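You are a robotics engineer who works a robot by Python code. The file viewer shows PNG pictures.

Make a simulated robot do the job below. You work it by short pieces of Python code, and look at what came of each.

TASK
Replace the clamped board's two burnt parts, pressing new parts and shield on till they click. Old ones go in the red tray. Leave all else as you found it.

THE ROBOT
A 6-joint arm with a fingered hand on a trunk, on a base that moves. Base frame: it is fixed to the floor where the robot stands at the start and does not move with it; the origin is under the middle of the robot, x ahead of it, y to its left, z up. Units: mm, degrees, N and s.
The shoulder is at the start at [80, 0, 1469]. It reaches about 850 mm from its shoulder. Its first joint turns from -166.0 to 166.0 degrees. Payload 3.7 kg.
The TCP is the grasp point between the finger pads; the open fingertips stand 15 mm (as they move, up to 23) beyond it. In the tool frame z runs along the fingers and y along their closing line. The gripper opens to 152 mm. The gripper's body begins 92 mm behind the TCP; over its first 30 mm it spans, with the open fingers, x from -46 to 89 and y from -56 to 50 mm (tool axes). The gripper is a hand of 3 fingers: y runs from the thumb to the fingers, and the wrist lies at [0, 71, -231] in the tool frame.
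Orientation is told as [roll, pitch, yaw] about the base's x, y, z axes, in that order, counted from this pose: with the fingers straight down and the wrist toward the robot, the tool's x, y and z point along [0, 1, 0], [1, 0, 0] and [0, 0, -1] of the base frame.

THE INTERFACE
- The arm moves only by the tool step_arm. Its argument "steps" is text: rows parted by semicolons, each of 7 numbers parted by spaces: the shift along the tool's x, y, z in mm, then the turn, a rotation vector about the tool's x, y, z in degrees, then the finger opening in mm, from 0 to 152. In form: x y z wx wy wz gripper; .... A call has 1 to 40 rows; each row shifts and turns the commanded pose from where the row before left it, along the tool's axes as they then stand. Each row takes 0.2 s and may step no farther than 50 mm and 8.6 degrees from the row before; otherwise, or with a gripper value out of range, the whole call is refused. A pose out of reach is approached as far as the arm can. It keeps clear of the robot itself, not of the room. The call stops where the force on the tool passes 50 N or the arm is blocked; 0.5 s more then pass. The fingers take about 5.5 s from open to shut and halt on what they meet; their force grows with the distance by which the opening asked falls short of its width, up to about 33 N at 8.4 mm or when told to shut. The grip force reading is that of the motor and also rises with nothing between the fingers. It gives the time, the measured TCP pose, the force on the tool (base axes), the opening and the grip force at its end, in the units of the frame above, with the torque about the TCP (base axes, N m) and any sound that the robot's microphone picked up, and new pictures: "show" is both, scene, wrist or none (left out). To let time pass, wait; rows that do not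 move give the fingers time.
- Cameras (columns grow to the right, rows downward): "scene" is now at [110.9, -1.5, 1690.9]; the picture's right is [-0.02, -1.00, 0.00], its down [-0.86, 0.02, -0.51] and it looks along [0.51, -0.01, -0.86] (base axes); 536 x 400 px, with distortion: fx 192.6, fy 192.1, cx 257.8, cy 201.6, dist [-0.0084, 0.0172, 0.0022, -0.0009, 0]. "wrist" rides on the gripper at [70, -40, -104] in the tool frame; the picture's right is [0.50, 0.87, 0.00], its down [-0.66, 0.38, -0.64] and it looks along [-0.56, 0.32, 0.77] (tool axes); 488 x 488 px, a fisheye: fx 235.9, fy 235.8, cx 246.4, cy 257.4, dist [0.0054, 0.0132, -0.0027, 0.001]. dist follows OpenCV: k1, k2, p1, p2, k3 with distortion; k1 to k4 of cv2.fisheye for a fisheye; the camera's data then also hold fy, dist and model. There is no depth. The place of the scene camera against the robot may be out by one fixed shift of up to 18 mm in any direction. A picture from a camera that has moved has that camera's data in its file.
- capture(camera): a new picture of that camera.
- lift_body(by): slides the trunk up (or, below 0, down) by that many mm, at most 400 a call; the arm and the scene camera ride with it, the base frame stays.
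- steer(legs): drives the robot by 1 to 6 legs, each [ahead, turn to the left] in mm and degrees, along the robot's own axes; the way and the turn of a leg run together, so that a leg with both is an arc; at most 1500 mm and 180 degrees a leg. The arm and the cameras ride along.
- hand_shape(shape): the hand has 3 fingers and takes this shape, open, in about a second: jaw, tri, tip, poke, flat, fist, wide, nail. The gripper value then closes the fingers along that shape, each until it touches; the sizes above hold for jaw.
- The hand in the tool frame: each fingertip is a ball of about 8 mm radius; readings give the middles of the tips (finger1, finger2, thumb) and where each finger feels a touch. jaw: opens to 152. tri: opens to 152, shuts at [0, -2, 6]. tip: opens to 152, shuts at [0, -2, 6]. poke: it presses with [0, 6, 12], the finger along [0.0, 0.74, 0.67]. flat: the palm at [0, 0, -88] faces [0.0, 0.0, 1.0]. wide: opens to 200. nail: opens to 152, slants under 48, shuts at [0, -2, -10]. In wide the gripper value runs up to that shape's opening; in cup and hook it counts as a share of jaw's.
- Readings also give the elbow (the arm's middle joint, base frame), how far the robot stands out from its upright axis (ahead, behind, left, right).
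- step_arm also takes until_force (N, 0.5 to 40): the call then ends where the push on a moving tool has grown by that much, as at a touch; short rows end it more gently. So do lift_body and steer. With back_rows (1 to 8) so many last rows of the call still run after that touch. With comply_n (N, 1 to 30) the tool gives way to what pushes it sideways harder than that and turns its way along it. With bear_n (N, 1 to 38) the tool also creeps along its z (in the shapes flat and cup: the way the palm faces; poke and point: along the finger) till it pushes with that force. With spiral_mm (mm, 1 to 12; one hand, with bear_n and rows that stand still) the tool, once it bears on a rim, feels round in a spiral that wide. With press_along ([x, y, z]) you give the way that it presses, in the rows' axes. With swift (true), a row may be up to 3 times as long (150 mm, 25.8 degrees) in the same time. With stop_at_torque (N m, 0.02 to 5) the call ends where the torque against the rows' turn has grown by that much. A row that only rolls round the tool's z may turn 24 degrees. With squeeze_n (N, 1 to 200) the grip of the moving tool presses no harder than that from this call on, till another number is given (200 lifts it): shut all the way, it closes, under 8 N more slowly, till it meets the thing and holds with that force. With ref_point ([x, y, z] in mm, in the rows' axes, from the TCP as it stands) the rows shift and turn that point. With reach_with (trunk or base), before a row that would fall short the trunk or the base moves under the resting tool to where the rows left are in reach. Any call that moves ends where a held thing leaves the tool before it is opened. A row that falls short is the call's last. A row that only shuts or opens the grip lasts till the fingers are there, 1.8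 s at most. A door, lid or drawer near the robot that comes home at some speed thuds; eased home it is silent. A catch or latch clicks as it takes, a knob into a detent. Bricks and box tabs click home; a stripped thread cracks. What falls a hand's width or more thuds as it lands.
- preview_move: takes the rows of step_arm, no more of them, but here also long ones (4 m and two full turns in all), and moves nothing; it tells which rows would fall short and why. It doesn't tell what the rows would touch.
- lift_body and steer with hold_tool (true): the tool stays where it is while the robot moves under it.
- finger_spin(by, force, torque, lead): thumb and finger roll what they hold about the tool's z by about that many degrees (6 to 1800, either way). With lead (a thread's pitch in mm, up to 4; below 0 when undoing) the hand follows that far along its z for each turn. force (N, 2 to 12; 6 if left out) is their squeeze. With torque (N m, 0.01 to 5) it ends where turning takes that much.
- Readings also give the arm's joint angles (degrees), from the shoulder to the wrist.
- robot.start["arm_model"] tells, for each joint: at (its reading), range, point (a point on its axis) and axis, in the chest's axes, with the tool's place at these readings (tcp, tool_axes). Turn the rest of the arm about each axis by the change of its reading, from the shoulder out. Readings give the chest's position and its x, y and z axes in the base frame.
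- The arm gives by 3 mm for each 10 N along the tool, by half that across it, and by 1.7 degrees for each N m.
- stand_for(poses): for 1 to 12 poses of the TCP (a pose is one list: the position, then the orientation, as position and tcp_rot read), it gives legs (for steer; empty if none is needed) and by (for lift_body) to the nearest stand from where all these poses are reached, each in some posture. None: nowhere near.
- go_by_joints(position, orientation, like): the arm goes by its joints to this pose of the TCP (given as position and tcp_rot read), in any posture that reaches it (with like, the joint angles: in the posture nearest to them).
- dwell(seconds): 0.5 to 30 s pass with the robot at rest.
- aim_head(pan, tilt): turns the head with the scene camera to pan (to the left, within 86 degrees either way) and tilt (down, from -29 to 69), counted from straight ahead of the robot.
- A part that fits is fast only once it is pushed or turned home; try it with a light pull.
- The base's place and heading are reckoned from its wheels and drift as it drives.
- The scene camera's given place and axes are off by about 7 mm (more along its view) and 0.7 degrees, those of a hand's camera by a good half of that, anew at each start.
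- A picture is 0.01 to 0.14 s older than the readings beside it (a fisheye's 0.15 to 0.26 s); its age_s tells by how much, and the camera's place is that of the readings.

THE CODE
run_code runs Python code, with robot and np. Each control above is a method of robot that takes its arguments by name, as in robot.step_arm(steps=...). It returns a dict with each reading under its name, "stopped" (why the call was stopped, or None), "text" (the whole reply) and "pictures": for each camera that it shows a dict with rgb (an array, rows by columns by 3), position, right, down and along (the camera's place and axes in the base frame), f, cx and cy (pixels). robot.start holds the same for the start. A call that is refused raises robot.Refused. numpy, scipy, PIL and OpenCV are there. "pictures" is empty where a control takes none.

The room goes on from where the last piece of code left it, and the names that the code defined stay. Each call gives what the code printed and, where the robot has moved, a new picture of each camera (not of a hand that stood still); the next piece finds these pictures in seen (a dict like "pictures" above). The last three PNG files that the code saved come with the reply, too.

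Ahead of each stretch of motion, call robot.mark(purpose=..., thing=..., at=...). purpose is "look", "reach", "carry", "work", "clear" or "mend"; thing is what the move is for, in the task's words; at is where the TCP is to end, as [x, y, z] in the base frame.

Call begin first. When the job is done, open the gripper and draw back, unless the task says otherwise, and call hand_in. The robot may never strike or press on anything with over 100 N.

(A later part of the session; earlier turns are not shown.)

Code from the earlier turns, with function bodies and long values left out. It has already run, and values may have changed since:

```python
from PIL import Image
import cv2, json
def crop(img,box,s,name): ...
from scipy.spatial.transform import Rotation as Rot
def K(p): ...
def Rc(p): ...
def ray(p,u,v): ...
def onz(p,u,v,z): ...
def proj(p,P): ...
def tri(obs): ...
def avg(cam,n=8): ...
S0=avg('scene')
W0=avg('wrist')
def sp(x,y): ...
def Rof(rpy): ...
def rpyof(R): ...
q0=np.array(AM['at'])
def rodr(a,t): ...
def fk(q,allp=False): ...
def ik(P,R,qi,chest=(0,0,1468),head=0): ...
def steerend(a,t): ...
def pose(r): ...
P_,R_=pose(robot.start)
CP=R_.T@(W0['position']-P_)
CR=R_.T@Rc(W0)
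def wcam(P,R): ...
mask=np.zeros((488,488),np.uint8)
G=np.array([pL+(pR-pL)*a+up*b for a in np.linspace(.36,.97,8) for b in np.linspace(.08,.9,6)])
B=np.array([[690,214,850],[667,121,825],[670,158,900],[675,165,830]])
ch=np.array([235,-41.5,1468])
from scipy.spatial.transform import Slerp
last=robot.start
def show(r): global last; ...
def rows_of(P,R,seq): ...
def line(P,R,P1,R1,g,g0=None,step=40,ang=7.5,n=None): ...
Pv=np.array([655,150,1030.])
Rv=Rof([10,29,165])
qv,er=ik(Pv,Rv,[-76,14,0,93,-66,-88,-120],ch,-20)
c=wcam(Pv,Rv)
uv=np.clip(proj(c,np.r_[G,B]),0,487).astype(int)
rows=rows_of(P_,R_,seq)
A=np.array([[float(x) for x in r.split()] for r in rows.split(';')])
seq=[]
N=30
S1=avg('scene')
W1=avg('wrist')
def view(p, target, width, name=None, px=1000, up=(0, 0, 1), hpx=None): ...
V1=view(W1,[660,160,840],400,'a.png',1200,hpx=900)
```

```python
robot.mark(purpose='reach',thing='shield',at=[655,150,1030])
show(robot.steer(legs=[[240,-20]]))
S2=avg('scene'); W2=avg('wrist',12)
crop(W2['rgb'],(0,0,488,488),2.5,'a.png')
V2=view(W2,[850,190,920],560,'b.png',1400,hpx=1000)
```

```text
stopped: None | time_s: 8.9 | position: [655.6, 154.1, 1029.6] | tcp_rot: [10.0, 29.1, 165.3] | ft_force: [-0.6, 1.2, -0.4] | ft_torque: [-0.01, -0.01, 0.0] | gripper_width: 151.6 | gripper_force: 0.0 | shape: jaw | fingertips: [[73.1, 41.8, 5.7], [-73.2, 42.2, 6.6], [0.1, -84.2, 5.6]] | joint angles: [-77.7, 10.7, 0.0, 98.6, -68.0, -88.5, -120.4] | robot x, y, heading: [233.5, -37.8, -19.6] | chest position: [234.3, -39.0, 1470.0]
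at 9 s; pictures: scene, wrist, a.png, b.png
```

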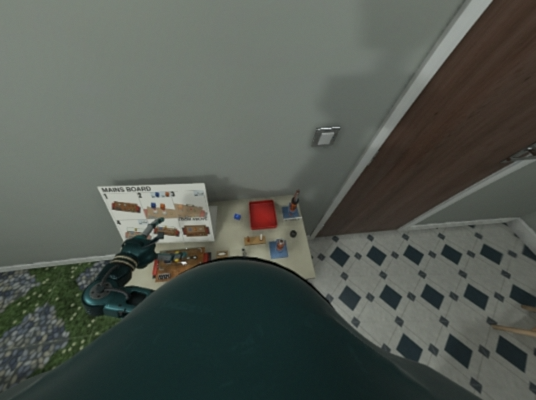

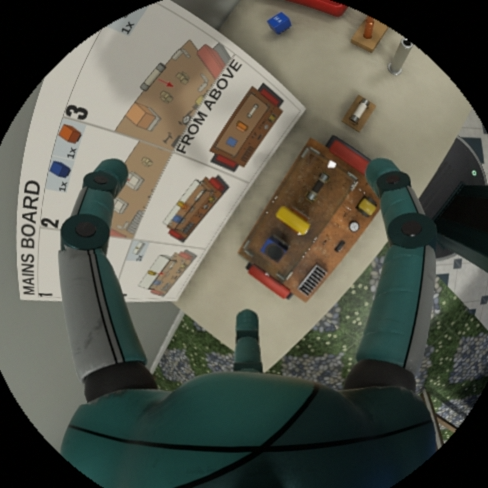

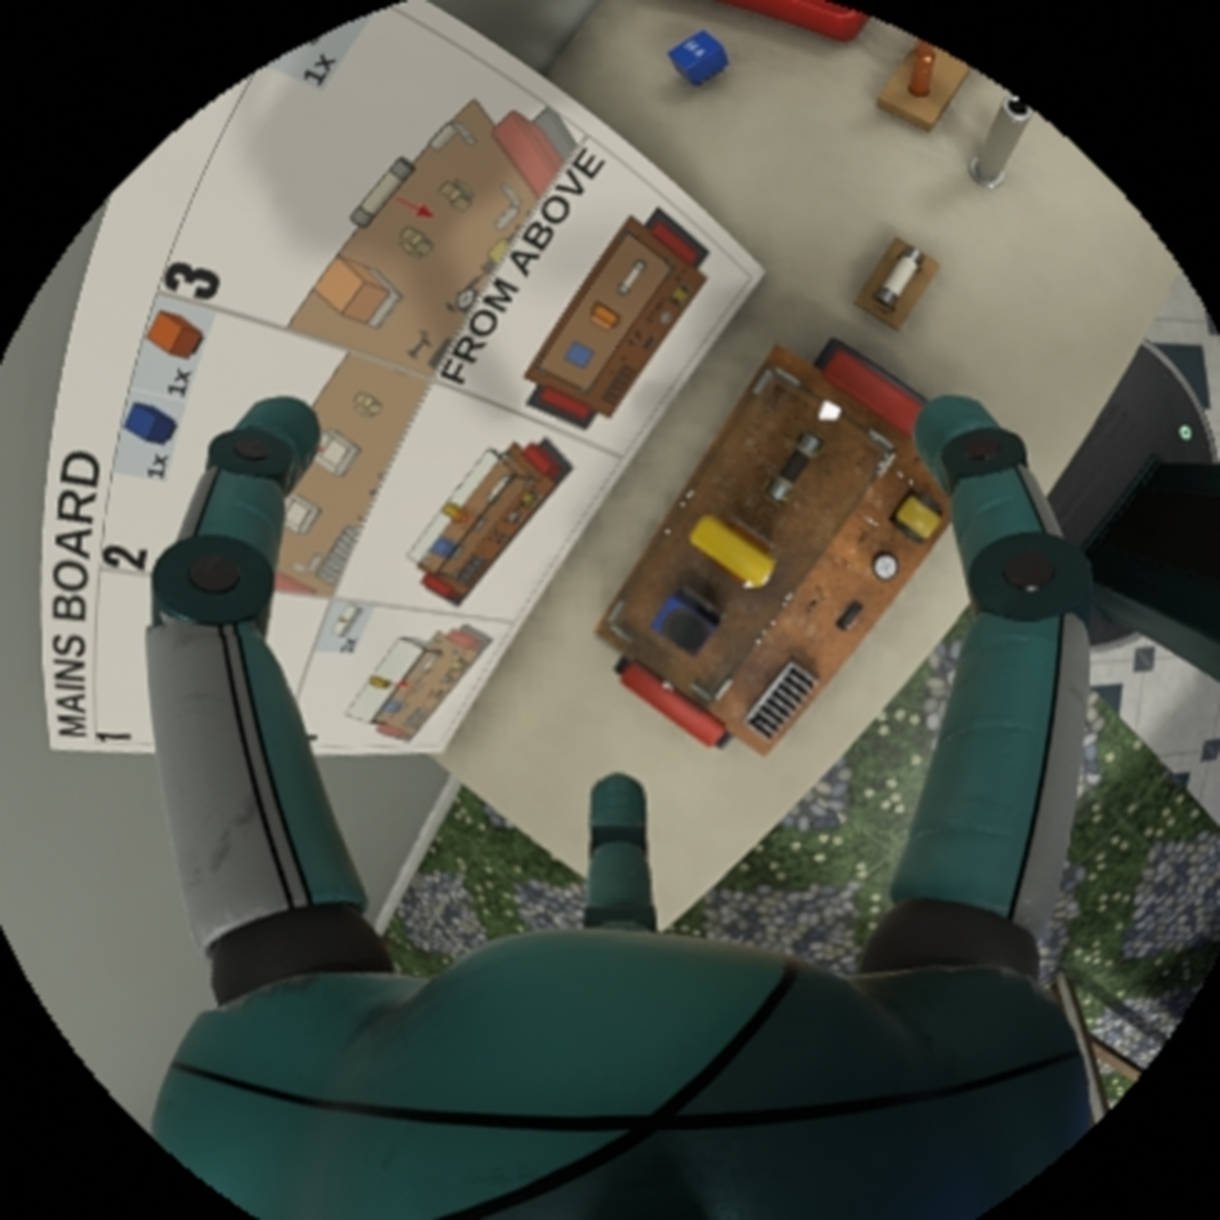

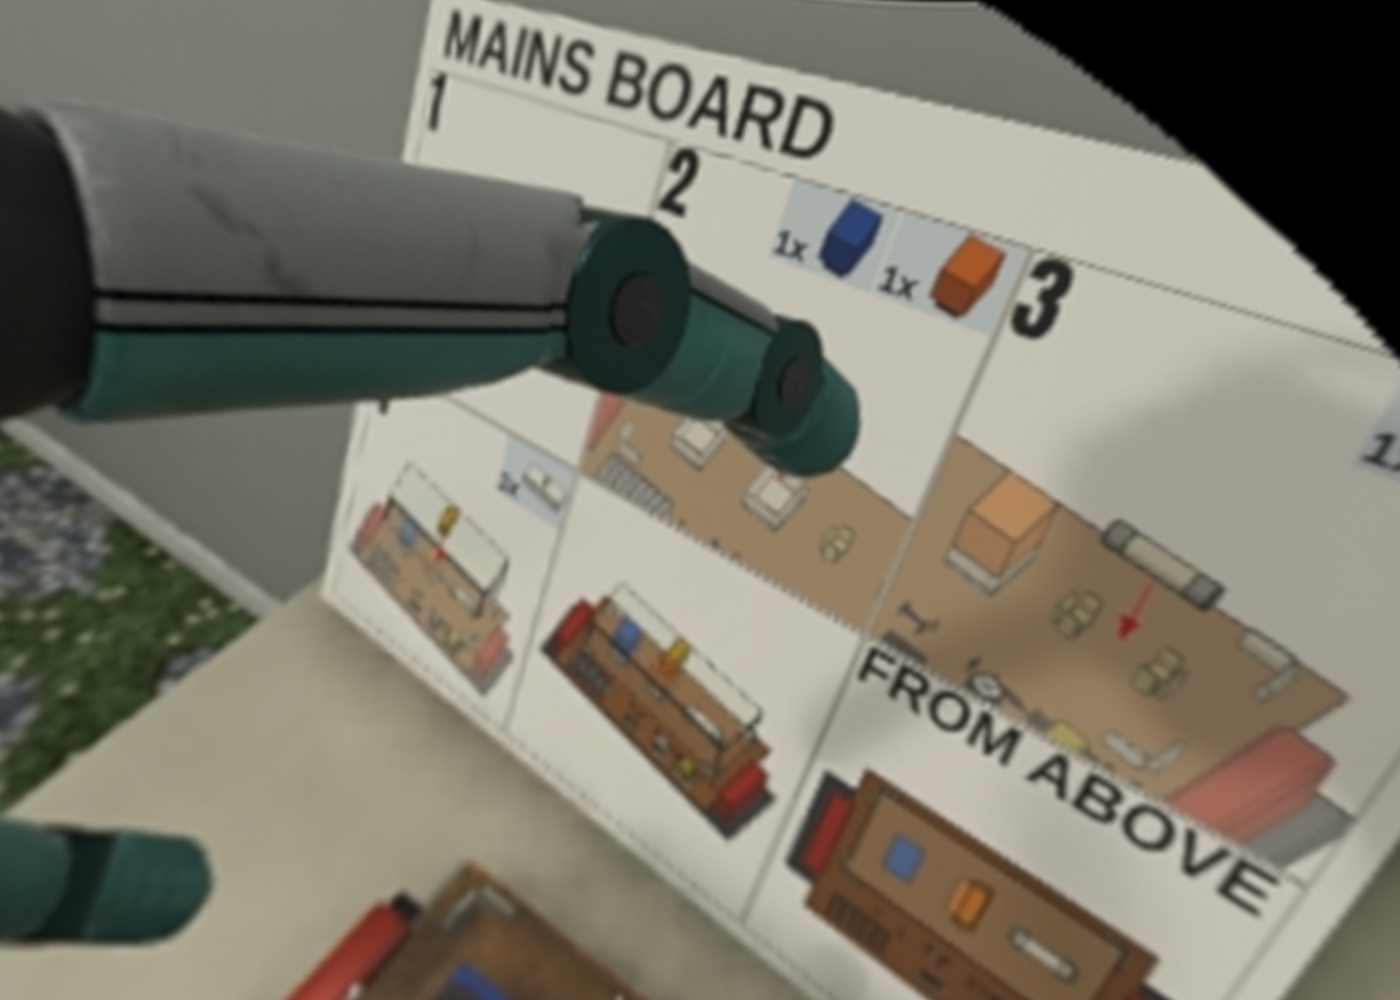

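```python
nn=np.array([np.cos(np.radians(-15)),np.sin(np.radians(-15)),0]); ll=np.array([-nn[1],nn[0],0])
V2=view(W2,[660,160,810],340,'a.png',1200,up=nn,hpx=900)
V2b=view(W2,[700,-90,790],360,'b.png',1200,up=nn,hpx=1100)
crop(S2['rgb'],(130,175,330,300),6,'c.png')
```

```text
at 9 s; pictures: a.png, b.png, c.png
```

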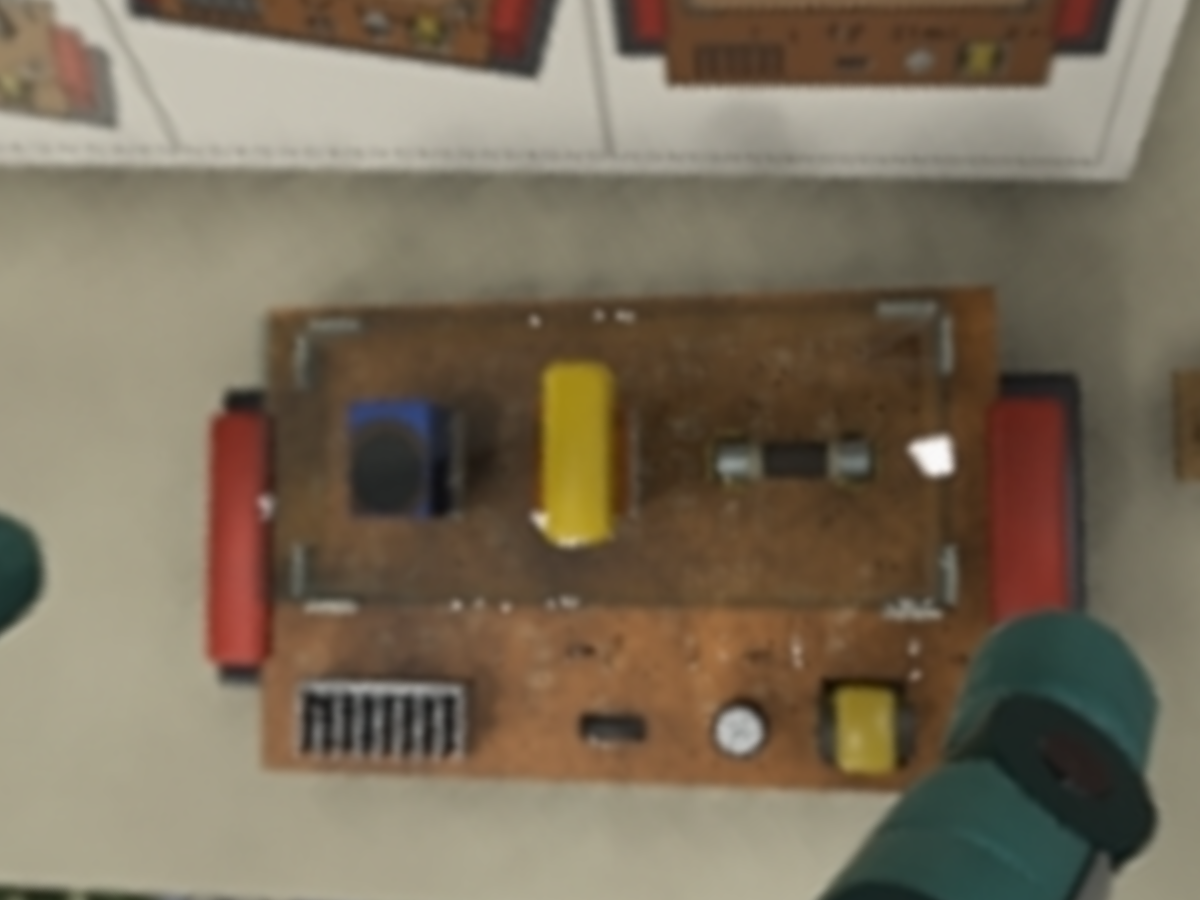

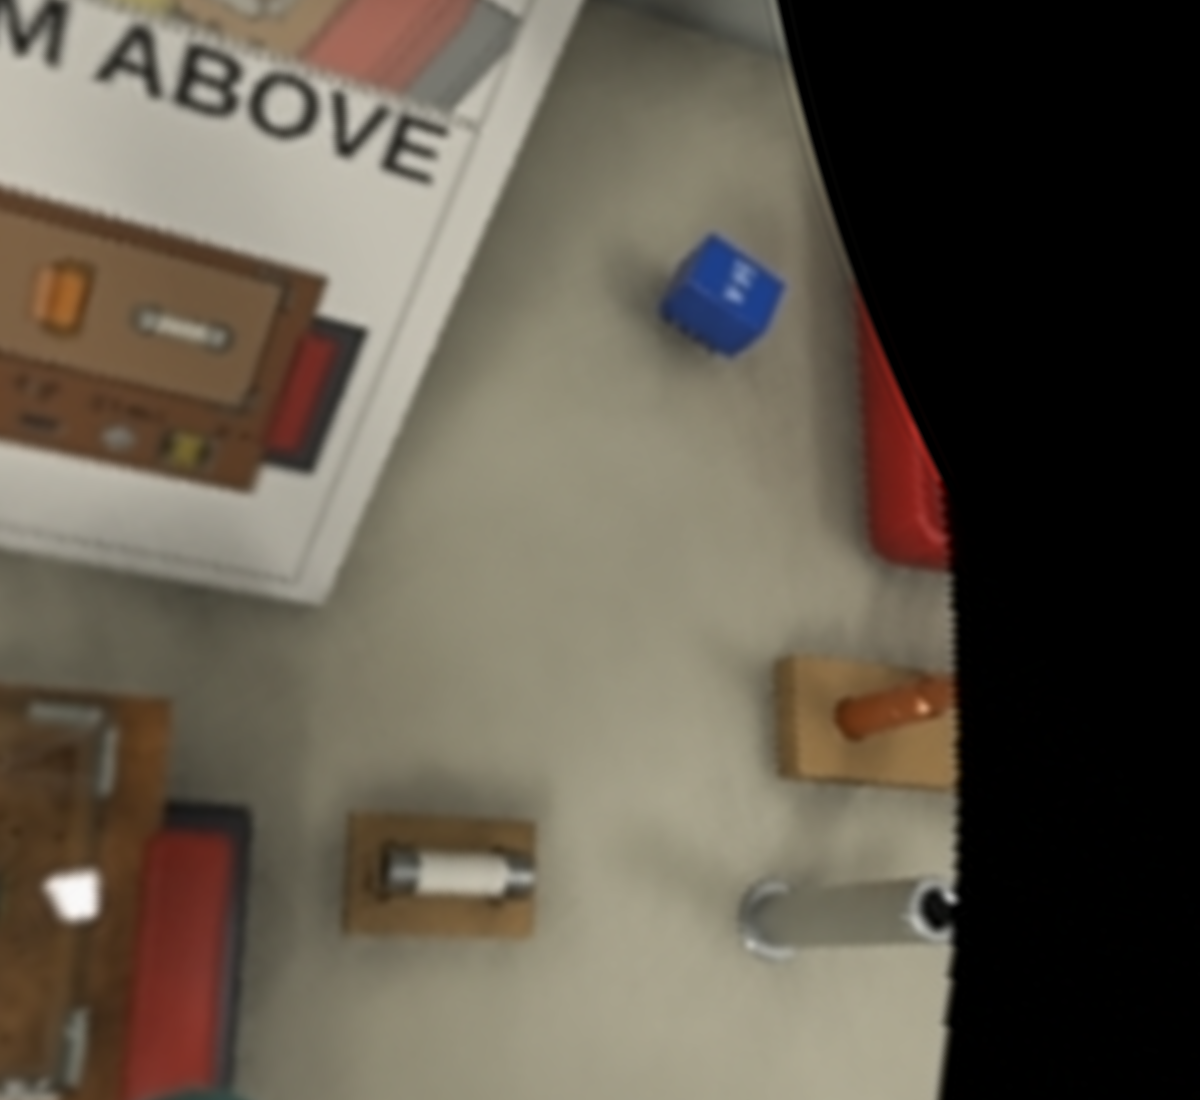

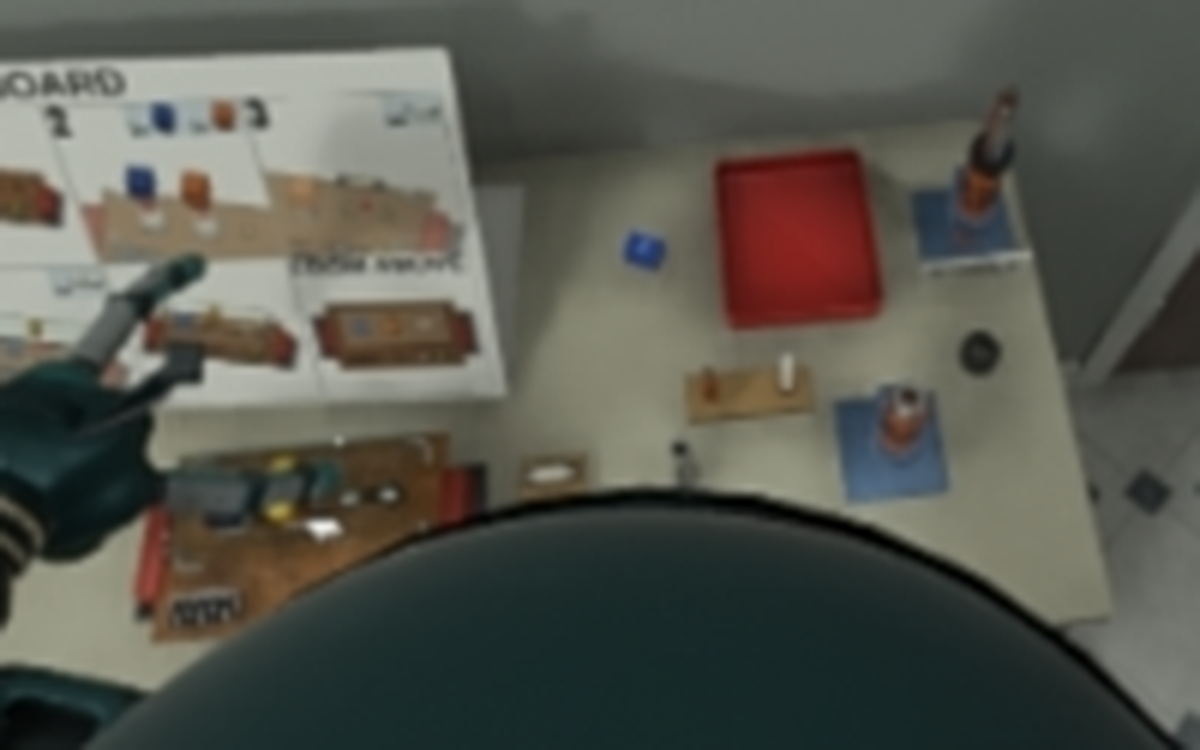

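```python
M12={'NL':((293,678),(263,768)),'FL':((331,401),(269,312)),'cap':((743,588),(738,730)),'fuseL':((719,447),(738,461)),'fuseR':((802,446),(851,459)),'knob':((620,349),(575,453)),'relFL':((427,377),(351,403)),'relFR':((492,376),(432,402)),'relNL':((425,436),(349,516)),'trafo':((847,578),(865,728)),'hsFR':((505,570),(466,683)),'hsFL':((353,572),(299,682))}
for k,(a,b) in M12.items():
    X,e=tri([(V1,*a),(V2,*b)]); print(k,X,round(X@nn,1),round(X@ll,1),e)
def sp2(x,y): return 130+(x+.5)/6-.5,175+(y+.5)/6-.5
print('poster corner',tri([(V2b,325,604),(S2,*sp2(506,397)),(S0,254.6,190),(W0,435.5,358.5)]))
print('new relay',tri([(V2b,733,279),(S2,*sp2(645,247)),(S0,*sp(746,432))]))
print('new fuse',tri([(V2b,460,872),(S2,*sp2(553,472)),(S0,*sp(617,580))]))
print(W2['position'])
```

```text
NL [599.1 271.  831. ] 508.6 416.8 [array([4.2, 1.7]), array([-4.8, -0.7])]
FL [721.3 239.  832.3] 634.9 417.6 [array([4.7, 2.3]), array([-6.6, -1.5])]
cap [580.8 140.2 845.9] 524.7 285.7 [array([2.8, 0.4]), array([-3.4, -0.8])]
fuseL [644.5 122.8 844.1] 590.7 285.4 [array([2.8, 0.5]), array([-3.7, -0.8])]
fuseR [637.6  96.  843.4] 591.0 257.8 [array([2.9, 0.3]), array([-3.9, -0.8])]
knob [652.7 155.  885.5] 590.3 318.7 [array([2.4, 0.6]), array([-3.4, -0.7])]
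relFL [682.7 210.3 865. ] 604.9 379.9 [array([4.5, 1.9]), array([-6.3, -1.4])]
relFR [677.  190.1 865. ] 604.8 358.9 [array([4.1, 1.5]), array([-5.7, -1.2])]
relNL [655.6 217.6 863.7] 577.0 379.8 [array([2.9, 1.2]), array([-3.9, -0.8])]
trafo [574.3 110.3 847.3] 526.2 255.1 [array([2. , 0.1]), array([-2.4, -0.6])]
hsFR [608.4 204.6 846. ] 534.7 355.1 [array([4.3, 1.3]), array([-5.2, -1. ])]
hsFL [619.5 247.9 847.5] 534.2 399.8 [array([4.7, 1.9]), array([-5.8, -1. ])]
poster corner (array([701.5,   4.2, 802.3]), [array([-20.8, -29.7]), array([ 0.9, -0.1]), array([0.1, 2.1]), array([2.1, 3.4])])
new relay (array([ 770.4, -131.4,  840.4]), [array([  8.7, -22.6]), array([-0.3,  0.3]), array([-0.,  1.])])
new fuse (array([620.2, -10.3, 835.3]), [array([ 7.2, -9. ]), array([-0.6,  0.2]), array([0.2, 0.3])])
[ 621.8  109.7 1148.2]
at 9 s; pictures: none, as the robot has not moved
```

```python
def T(n,l,z): return nn*n+ll*l+np.array([0,0,z])
def NL(P): return np.array([P@nn,P@ll,P[2]])
P,R=pose(last)
R165=Rof([0,0,165])
tgt=T(600,319,945)
seq=line(P,R,tgt,R165,48,g0=152,n=16)
robot.mark(purpose='reach',thing='shield',at=tgt.tolist())
show(robot.step_arm(steps=rows_of(P,R,seq)))
W3=avg('wrist',12); L3=last
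crop(W3['rgb'],(0,0,488,488),2.5,'a.png')
```

```text
stopped: None | time_s: 12.6 | position: [661.9, 153.1, 944.1] | tcp_rot: [0.1, 0.1, 164.8] | ft_force: [0.9, -0.2, 0.8] | ft_torque: [0.03, 0.01, 0.02] | gripper_width: 47.8 | gripper_force: 0.0 | shape: jaw | fingertips: [[24.8, 13.6, 4.0], [-25.2, 13.7, 3.7], [0.0, -28.0, 4.9]] | joint angles: [-59.6, 12.5, 0.0, 92.1, -32.4, -80.6, -126.3] | joints allow a turn about the tool's z of: [60.0, -40.0] | robot x, y, heading: [233.4, -37.8, -19.6] | chest position: [233.9, -39.8, 1468.9]
at 13 s; pictures: scene, wrist, a.png
```

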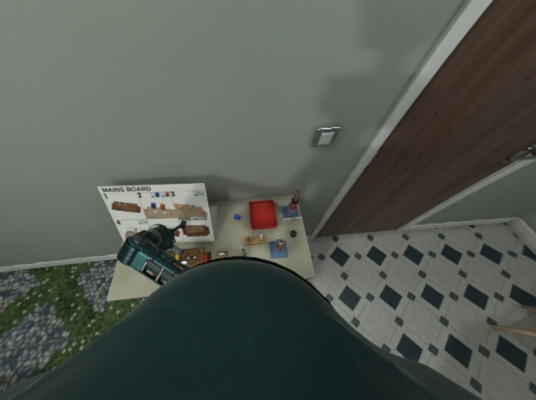

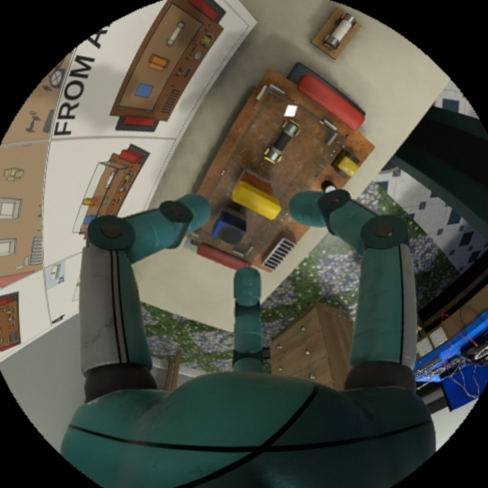

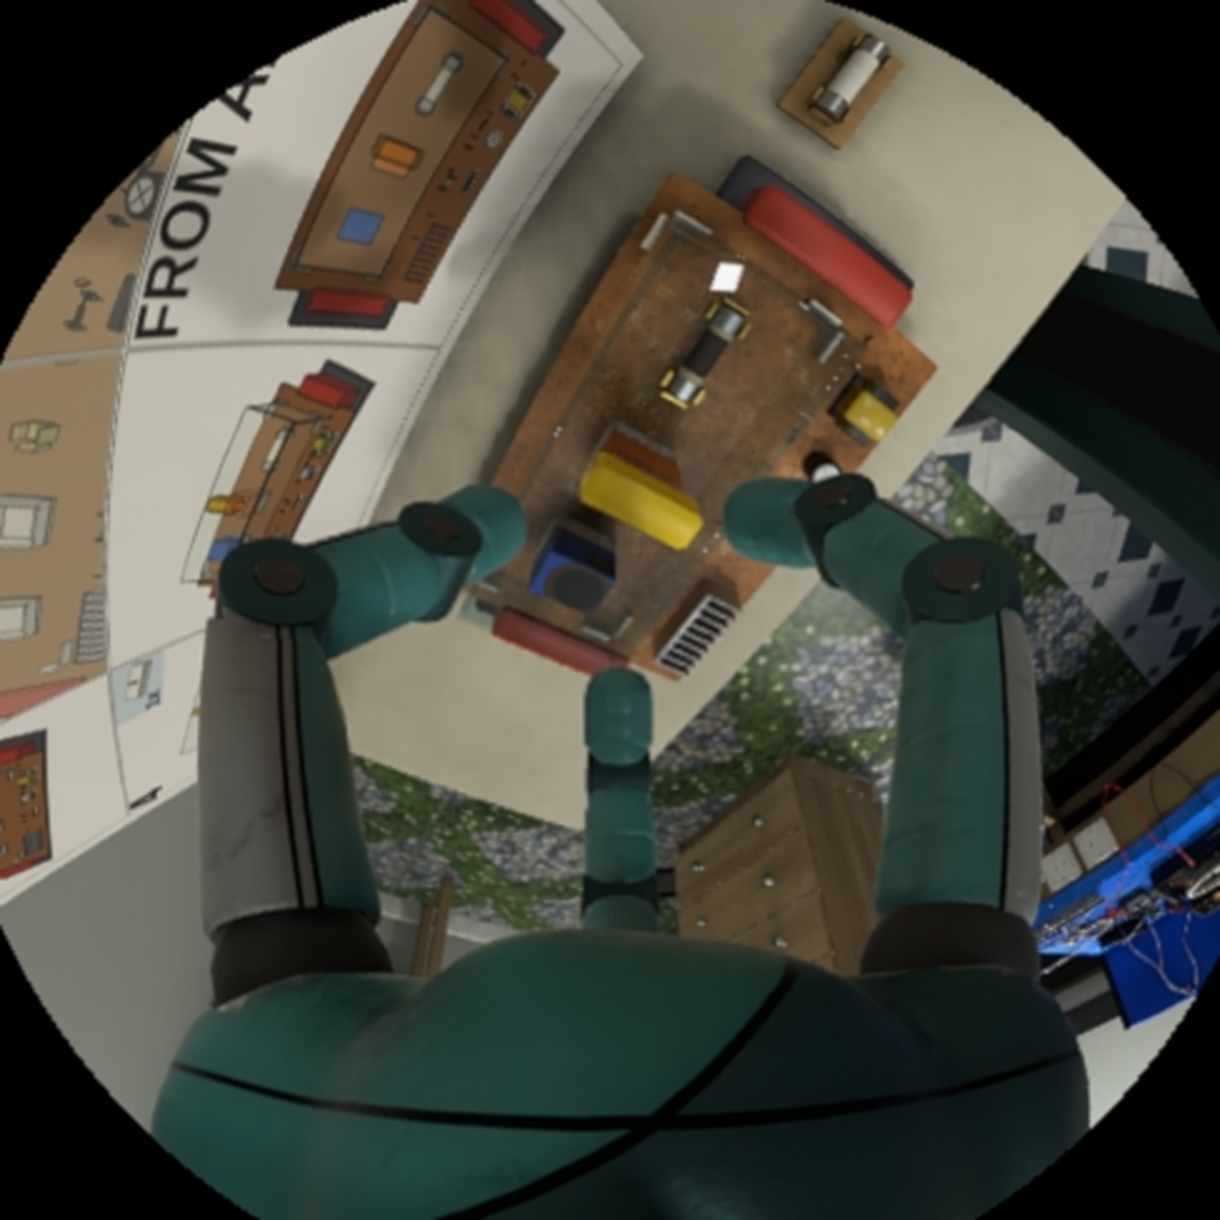

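```python
def toolcam(p):
    c=dict(p); c['position']=CP.copy(); c['right'],c['down'],c['along']=CR.T; return c
def ballpts(c,X,r,n=60):
    d=np.array(X)-c['position']; D=np.linalg.norm(d); d/=D; a=np.cross(d,[0,0,1.]); a/=np.linalg.norm(a); b=np.cross(d,a); t=np.linspace(0,2*np.pi,n)
    return proj(c,np.array(X)+r*D/np.sqrt(D*D-r*r)*(np.outer(np.cos(t),a)+np.outer(np.sin(t),b)))
def tiles(items,name,h=25,s=8):
    out=[]
    for p,tips in items:
        row=[]; c=toolcam(p)
        for X in tips:
            u,v=np.round(proj(c,X)[0]).astype(int); im=cv2.resize(p['rgb'][v-h:v+h,u-h:u+h],None,fx=s,fy=s,interpolation=cv2.INTER_CUBIC)
            im=np.clip(im*1.5,0,255).astype(np.uint8)
            for q in ballpts(c,X,8.4): cv2.circle(im,(int((q[0]-u+h+.5)*s),int((q[1]-v+h+.5)*s)),1,(255,0,0),-1)
            row.append(im); print(X,proj(c,X)[0],(u-h,v-h))
        out.append(np.hstack(row))
    Image.fromarray(np.vstack(out)).save(name)
tiles([(W2,robot.start['fingertips']),(W3,L3['fingertips'])],'a.png')
for W,Lr in ((W3,L3),):
    P,R=pose(Lr); print(R.T@(W['position']-P),(R.T@Rc(W)).round(3).tolist())
V3=view(W3,[660,150,840],300,'b.png',1300,up=nn,hpx=950)
```

```text
[73.1, 41.8, 5.7] [382.2 180.4] (np.int64(357), np.int64(155))
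[-73.2, 42.2, 6.6] [245.7 324.8] (np.int64(221), np.int64(300))
[0.1, -84.2, 5.6] [108.7 181.2] (np.int64(84), np.int64(156))
[24.8, 13.6, 4.0] [290.6 222.6] (np.int64(266), np.int64(198))
[-25.2, 13.7, 3.7] [244.4 280.4] (np.int64(219), np.int64(255))
[0.0, -28.0, 4.9] [200.4 222.9] (np.int64(175), np.int64(198))
[  68.6  -40.6 -103. ] [[0.499, -0.662, -0.559], [0.866, 0.382, 0.321], [0.001, -0.645, 0.764]]
at 13 s; pictures: a.png, b.png
```

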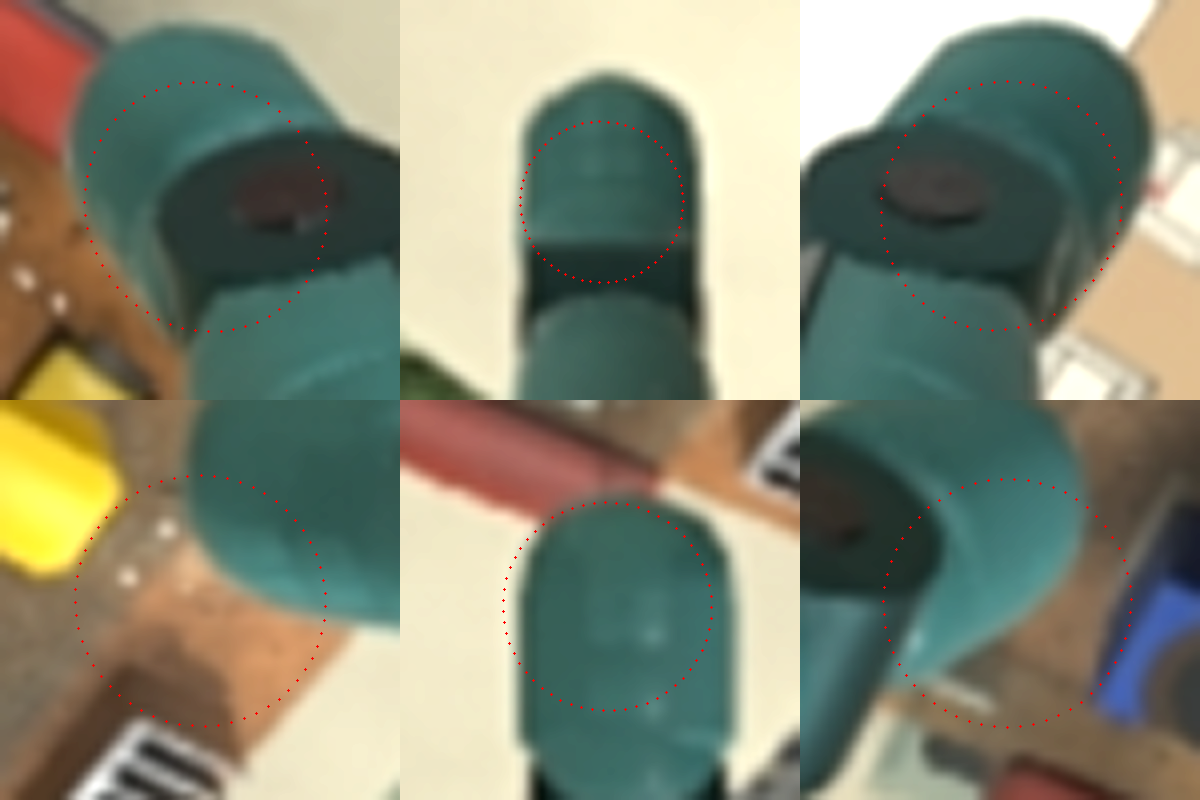

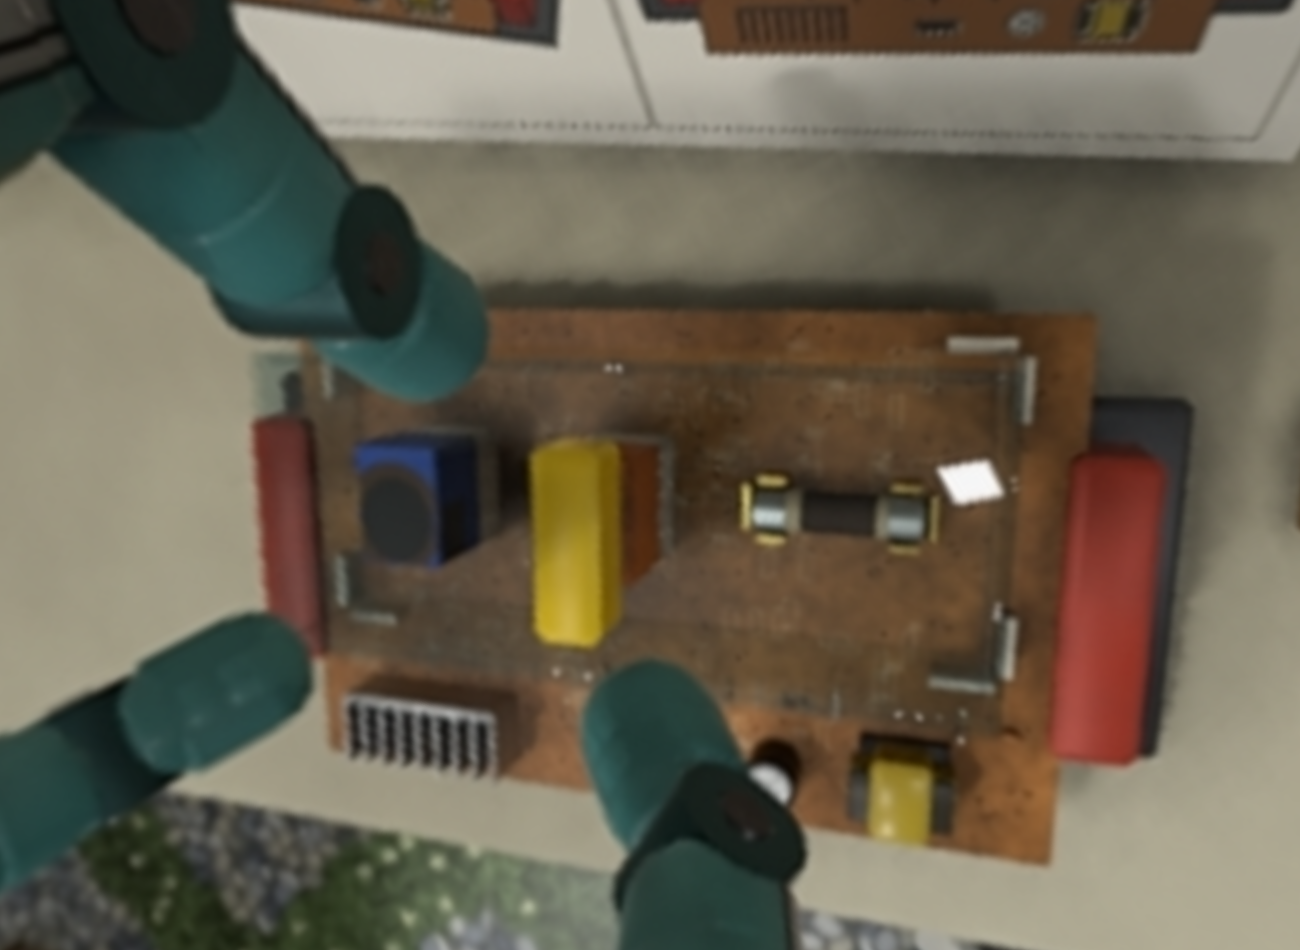

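```python
r=robot.capture(camera='wrist'); print(r['text']); print({k:v for k,v in r['pictures']['wrist'].items() if k!='rgb'}); print(W3['position'],seen['wrist']['position'])
def gcrop(img,box,s,name=None,gain=1.4,grid=10):
    x0,y0,x1,y1=box; im=cv2.resize(img[y0:y1,x0:x1],None,fx=s,fy=s,interpolation=cv2.INTER_CUBIC); im=np.clip(im*gain,0,255).astype(np.uint8)
    for u in range((x0//grid+1)*grid,x1,grid):
        X=int((u-x0+.5)*s); cv2.putText(im,str(u),(X-14,12),0,.42,(255,0,255),1)
        for v in range((y0//grid+1)*grid,y1,grid): cv2.circle(im,(X,int((v-y0+.5)*s)),1,(255,0,255),-1)
    for v in range((y0//grid+1)*grid,y1,grid): cv2.putText(im,str(v),(0,int((v-y0+.5)*s)+4),0,.42,(255,0,255),1)
    if name: Image.fromarray(im).save(name)
    return im
gcrop(W3['rgb'],(150,175,360,320),7,'a.png');
```

```text
taken
{'position': array([ 683. ,   76.5, 1047.3]), 'right': array([-1. , -0.3, -0. ]), 'down': array([-0.2,  0.7,  0.6]), 'along': array([-0.2,  0.6, -0.8]), 'f': 235.9, 'cx': 246.4, 'cy': 257.4, 'fy': 235.8, 'dist': array([ 0.,  0., -0.,  0.]), 'model': 'fisheye', 'age_s': 0.202}
[ 683.    76.5 1047.3] [ 683.    76.5 1047.3]
at 13 s; pictures: a.png
```

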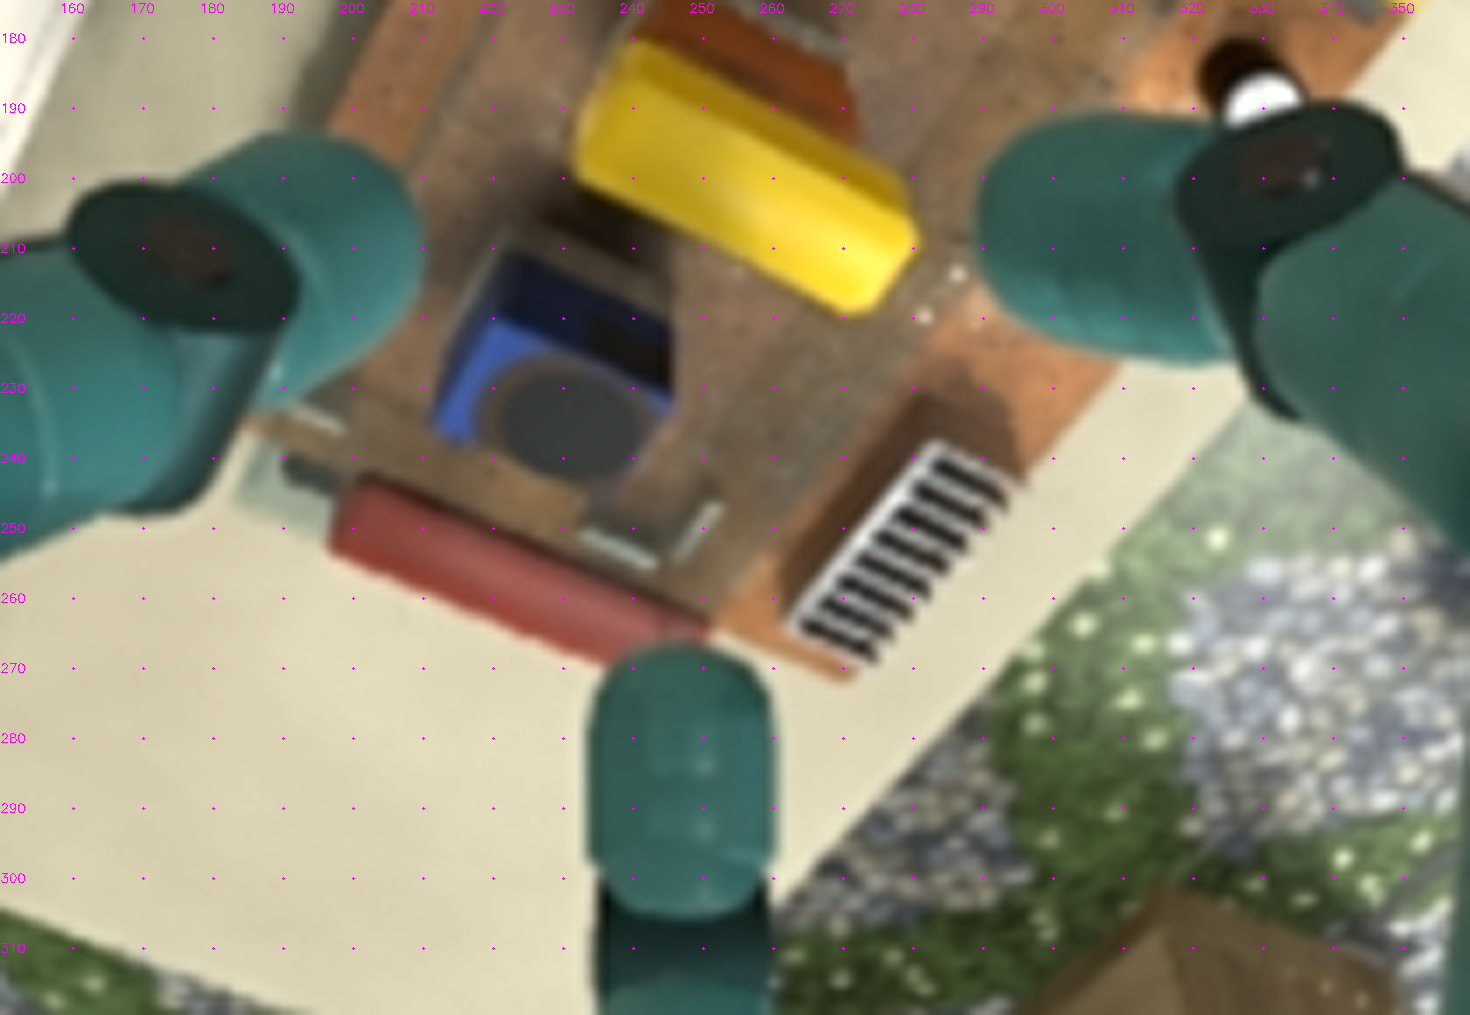

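```python
def fingerplane(p,tips,name,cam=None):
    c=cam or toolcam(p); out=[]
    for e,X in (((0,-1,0),tips[2]),((.866,.5,0),tips[0])):
        s=7; r_,z_=np.meshgrid(np.arange(-10,90,1/s),np.arange(-60,35,1/s))
        Q=r_[...,None]*np.array(e)+z_[...,None]*np.array([0,0,1.]); uv=proj(c,Q.reshape(-1,3)).reshape(*r_.shape,2).astype(np.float32)
        im=np.clip(cv2.remap(p['rgb'],uv[...,0],uv[...,1],cv2.INTER_CUBIC)*1.4,0,255).astype(np.uint8)
        for a in range(0,90,10):
            cv2.putText(im,str(a),((a+10)*s-8,12),0,.45,(255,0,255),1)
            for b in range(-50,35,10): cv2.circle(im,((a+10)*s,(b+60)*s),2,(255,0,255),-1); cv2.putText(im,str(b),(0,(b+60)*s+4),0,.45,(255,0,255),1)
        cv2.circle(im,(int((np.dot(X,e)+10)*s),int((X[2]+60)*s)),8*s,(255,0,0),1)
        out.append(im)
    Image.fromarray(np.hstack(out)).save(name)
fingerplane(W3,L3['fingertips'],'a.png')
M23={'FR':((995,287),(1097,315)),'NL':((263,768),(330,749)),'fuseL':((738,461),(771,509)),'fuseR':((851,459),(905,518)),'knob':((575,453),(568,549)),'relFL':((351,403),(356,445)),'relFR':((432,402),(432,450)),'relNR':((432,517),(440,566)),'hsFR':((466,683),(496,709)),'hsFL':((299,682),(344,694)),'poster':((1130,180),(1291,162)),'g1':((907,309),(983,344)),'g2':((946,345),(1029,390)),'g3':((951,575),(1008,648)),'g4':((913,613),(961,686))}
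for k,(a,b) in M23.items():
    X,e=tri([(V2,*a),(V3,*b)]); print(k,NL(X),e)
```

```text
FR [635.4 221.2 829.1] [array([-6.2, -0.2]), array([8. , 0.7])]
NL [507.5 418.8 824.9] [array([-1.8, -1.2]), array([1.8, 1.1])]
fuseL [591.5 286.3 837.8] [array([-5.7, -2.3]), array([6.4, 2.9])]
fuseR [591.5 257.6 836.2] [array([-4. , -0.9]), array([4.6, 1.4])]
knob [590.8 319.4 879.9] [array([-1.9, -1.1]), array([2.2, 1.3])]
relFL [605.4 380.7 859.1] [array([-0.5, -0.5]), array([0.6, 0.5])]
relFR [605.3 359.1 861.4] [array([-2.1, -1.8]), array([2.5, 1.9])]
relNR [577.2 360.5 857.1] [array([-3.3, -2.4]), array([3.6, 2.5])]
hsFR [534. 357. 838.] [array([-3.5, -2. ]), array([3.5, 2.1])]
hsFL [533.3 401.9 839.9] [array([-1.5, -1. ]), array([1.5, 1. ])]
poster [667.3 182.9 806.5] [array([-8.4,  1.9]), array([12., -2.])]
g1 [629.3 243.5 836. ] [array([-5.2, -0.9]), array([6.4, 1.5])]
g2 [620.  233.9 834.4] [array([-5. , -0.5]), array([6.2, 1.1])]
g3 [562.2 233.7 830.8] [array([-6.3, -0.8]), array([7.3, 1.8])]
g4 [552.8 243.2 832.7] [array([-5.9, -1. ]), array([6.6, 1.9])]
at 13 s; pictures: a.png
```

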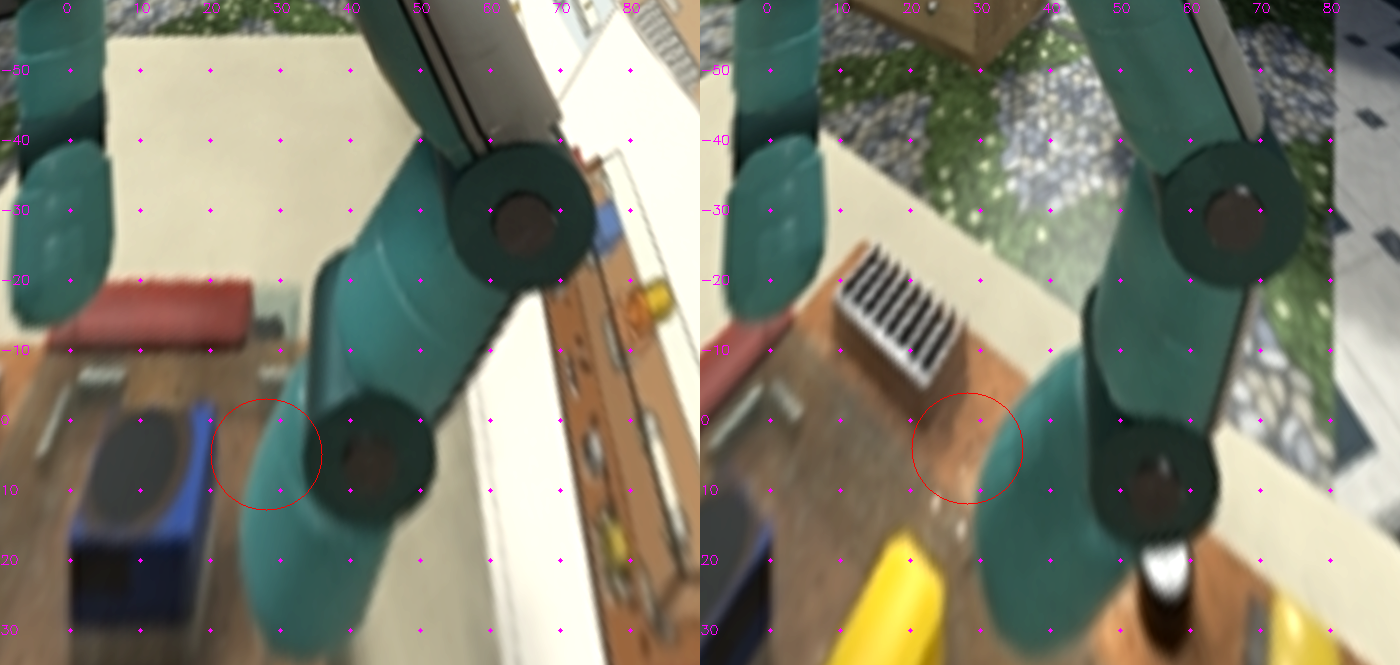

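```python
show(robot.dwell(seconds=0.5))
W3b=avg('wrist',12); print(np.abs(W3b['rgb'].astype(float)-W3['rgb']).mean(),W3b['position'])
P,R=pose(last); print(R.T@(W3b['position']-P))
tiles([(W3b,last['fingertips'])],'a.png')
```

```text
stopped: None | time_s: 13.1 | position: [661.6, 153.1, 944.2] | tcp_rot: [0.1, 0.2, 164.8] | ft_force: [0.0, 0.2, 0.5] | mean force: [-0.09, -0.19, -0.15] | ft_torque: [0.01, 0.03, -0.02] | gripper_width: 47.6 | gripper_force: 0.0 | shape: jaw | fingertips: [[27.1, 15.6, 6.5], [-26.8, 16.0, 5.4], [0.1, -31.9, 6.1]] | joint angles: [-59.7, 12.4, 0.0, 92.2, -32.5, -80.6, -126.3] | robot x, y, heading: [233.4, -37.8, -19.6] | chest position: [233.9, -39.8, 1468.9]
3.2683390441637554 [ 682.7   76.5 1047.4]
[  68.6  -40.8 -102.9]
[27.1, 15.6, 6.5] [295.2 218.8] (np.int64(270), np.int64(194))
[-26.8, 16.0, 5.4] [246.3 281.2] (np.int64(221), np.int64(256))
[0.1, -31.9, 6.1] [194.4 218.7] (np.int64(169), np.int64(194))
at 13 s; pictures: scene, wrist, a.png
```

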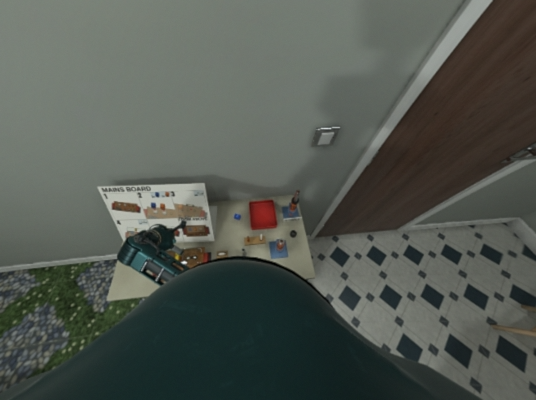

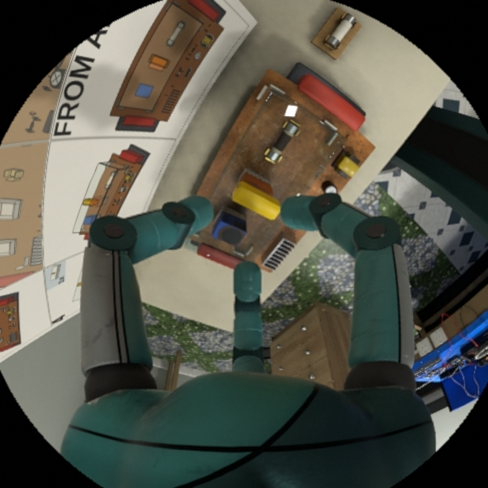

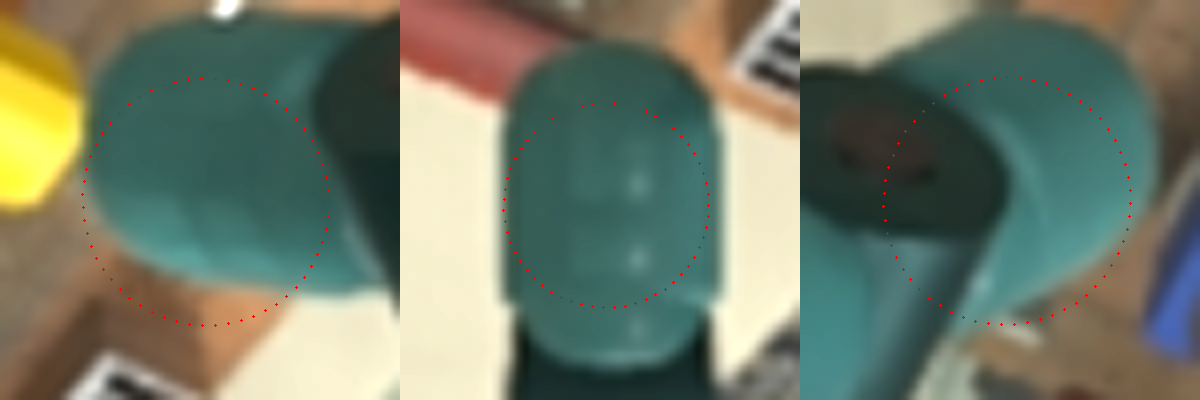

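```python
CP=np.array([68.0,-39.3,-107.5]); CR=Rot.from_matrix(np.array([[.5,-.6634,-.5567],[.866,.383,.3214],[0,-.6428,.766]])).as_matrix()
def fix(p,P,R):
    p=dict(p); p['P']=np.array(P,float); p['R']=R; p['position']=p['P']+R@CP; p['right'],p['down'],p['along']=(R@CR).T; return p
W1f=fix(W1,[331.0,324.1,1029.3],Rof([9.9,29.2,-175.0])); W2f=fix(W2,[655.6,154.1,1029.6],Rof([10.0,29.1,165.3])); W3f=fix(W3b,*pose(last))
def raw(V,W,u,v): return proj(W,W['position']+100*ray(V,u,v))[0]
OBS={}
for k,(a,b) in M12.items(): OBS.setdefault(k,{})[1]=raw(V1,W1,*a); OBS[k][2]=raw(V2,W2,*b)
for k,(a,b) in M23.items(): OBS.setdefault(k,{})[2]=raw(V2,W2,*a); OBS[k][3]=raw(V3,W3,*b)
WF={1:W1f,2:W2f,3:W3f}
for k,o in OBS.items():
    X,e=tri([(WF[i],*uv) for i,uv in o.items()]); print(k,list(o),NL(X),e)
def ortho(p,n0,n1,l0,l1,z,s,name=None,grid=10,gain=1.3,marks=()):
    l_,n_=np.meshgrid(np.arange(l1,l0,-1/s),np.arange(n1,n0,-1/s))
    Q=n_[...,None]*nn+l_[...,None]*ll+np.array([0,0,z]); uv=proj(p,Q.reshape(-1,3)).reshape(*n_.shape,2).astype(np.float32)
    im=np.clip(cv2.remap(p['rgb'],uv[...,0],uv[...,1],cv2.INTER_CUBIC)*gain,0,255).astype(np.uint8)
    if grid:
        for a in np.arange(np.ceil(l0/grid)*grid,l1,grid):
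            cv2.putText(im,'%d'%a,(int((l1-a)*s)-12,12),0,.42,(255,0,255),1)
            for b in np.arange(np.ceil(n0/grid)*grid,n1,grid): cv2.circle(im,(int(round((l1-a)*s)),int(round((n1-b)*s))),1,(255,0,255),-1)
        for b in np.arange(np.ceil(n0/grid)*grid,n1,grid): cv2.putText(im,'%d'%b,(0,int((n1-b)*s)+4),0,.42,(255,0,255),1)
    if name: Image.fromarray(im).save(name)
    return im
Image.fromarray(np.hstack([ortho(W,550,630,290,350,886,8) for W in (W1f,W2f,W3f)])).save('a.png')
```

```text
NL [1, 2, 3] [506.4 420.3 830.5] [array([ 1.5, -0.4]), array([-0.7, -0.1]), array([-0.5,  1.4])]
FL [1, 2] [633.2 421.7 833.3] [array([ 1. , -0.5]), array([-1. ,  0.9])]
cap [1, 2] [522.6 289.  847. ] [array([ 0.7, -0.4]), array([-0.8,  0.7])]
fuseL [1, 2, 3] [590.2 288.3 843.5] [array([ 1. , -0.4]), array([-1.1, -0.1]), array([0.2, 1.2])]
fuseR [1, 2, 3] [590.3 260.  843. ] [array([ 1.2, -0.6]), array([-0.9, -0.2]), array([-0.6,  1.8])]
knob [1, 2, 3] [589.4 321.5 885.1] [array([ 1.3, -0.4]), array([-0.6, -0.4]), array([-0.9,  2.1])]
relFL [1, 2, 3] [603.9 383.2 864. ] [array([ 1.8, -0.4]), array([-0.8, -0.1]), array([-1.1,  2.2])]
relFR [1, 2, 3] [603.7 362.2 864.5] [array([ 1.5, -0.4]), array([-0.9,  0.1]), array([-0.7,  1.6])]
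relNL [1, 2] [575.  383.7 864.8] [array([ 0.7, -0.3]), array([-0.7,  0.6])]
trafo [1, 2] [524.2 258.2 848.3] [array([ 0.6, -0.4]), array([-0.7,  0.6])]
hsFR [1, 2, 3] [533.4 358.3 845.1] [array([ 1.6, -0.4]), array([-1.1, -0.2]), array([-0.3,  1.7])]
hsFL [1, 2, 3] [532.5 403.1 846.6] [array([ 1.8, -0.4]), array([-0.9, -0.2]), array([-0.7,  1.9])]
FR [2, 3] [634.1 222.2 830. ] [array([ 0., -0.]), array([-0. ,  0.1])]
relNR [2, 3] [574.7 363.6 857.1] [array([-0.1,  0. ]), array([ 0.2, -0.1])]
poster [2, 3] [665.9 184.2 810.4] [array([-0.1,  0.2]), array([ 0.2, -0.3])]
g1 [2, 3] [628.  244.6 835.4] [array([ 0.1, -0.1]), array([-0.1,  0.1])]
g2 [2, 3] [618.5 235.  835.2] [array([ 0.1, -0.2]), array([-0.2,  0.2])]
g3 [2, 3] [560.3 234.8 833.2] [array([-0.,  0.]), array([ 0., -0.])]
g4 [2, 3] [550.8 244.4 835. ] [array([-0.,  0.]), array([ 0., -0.])]
at 13 s; pictures: a.png
```

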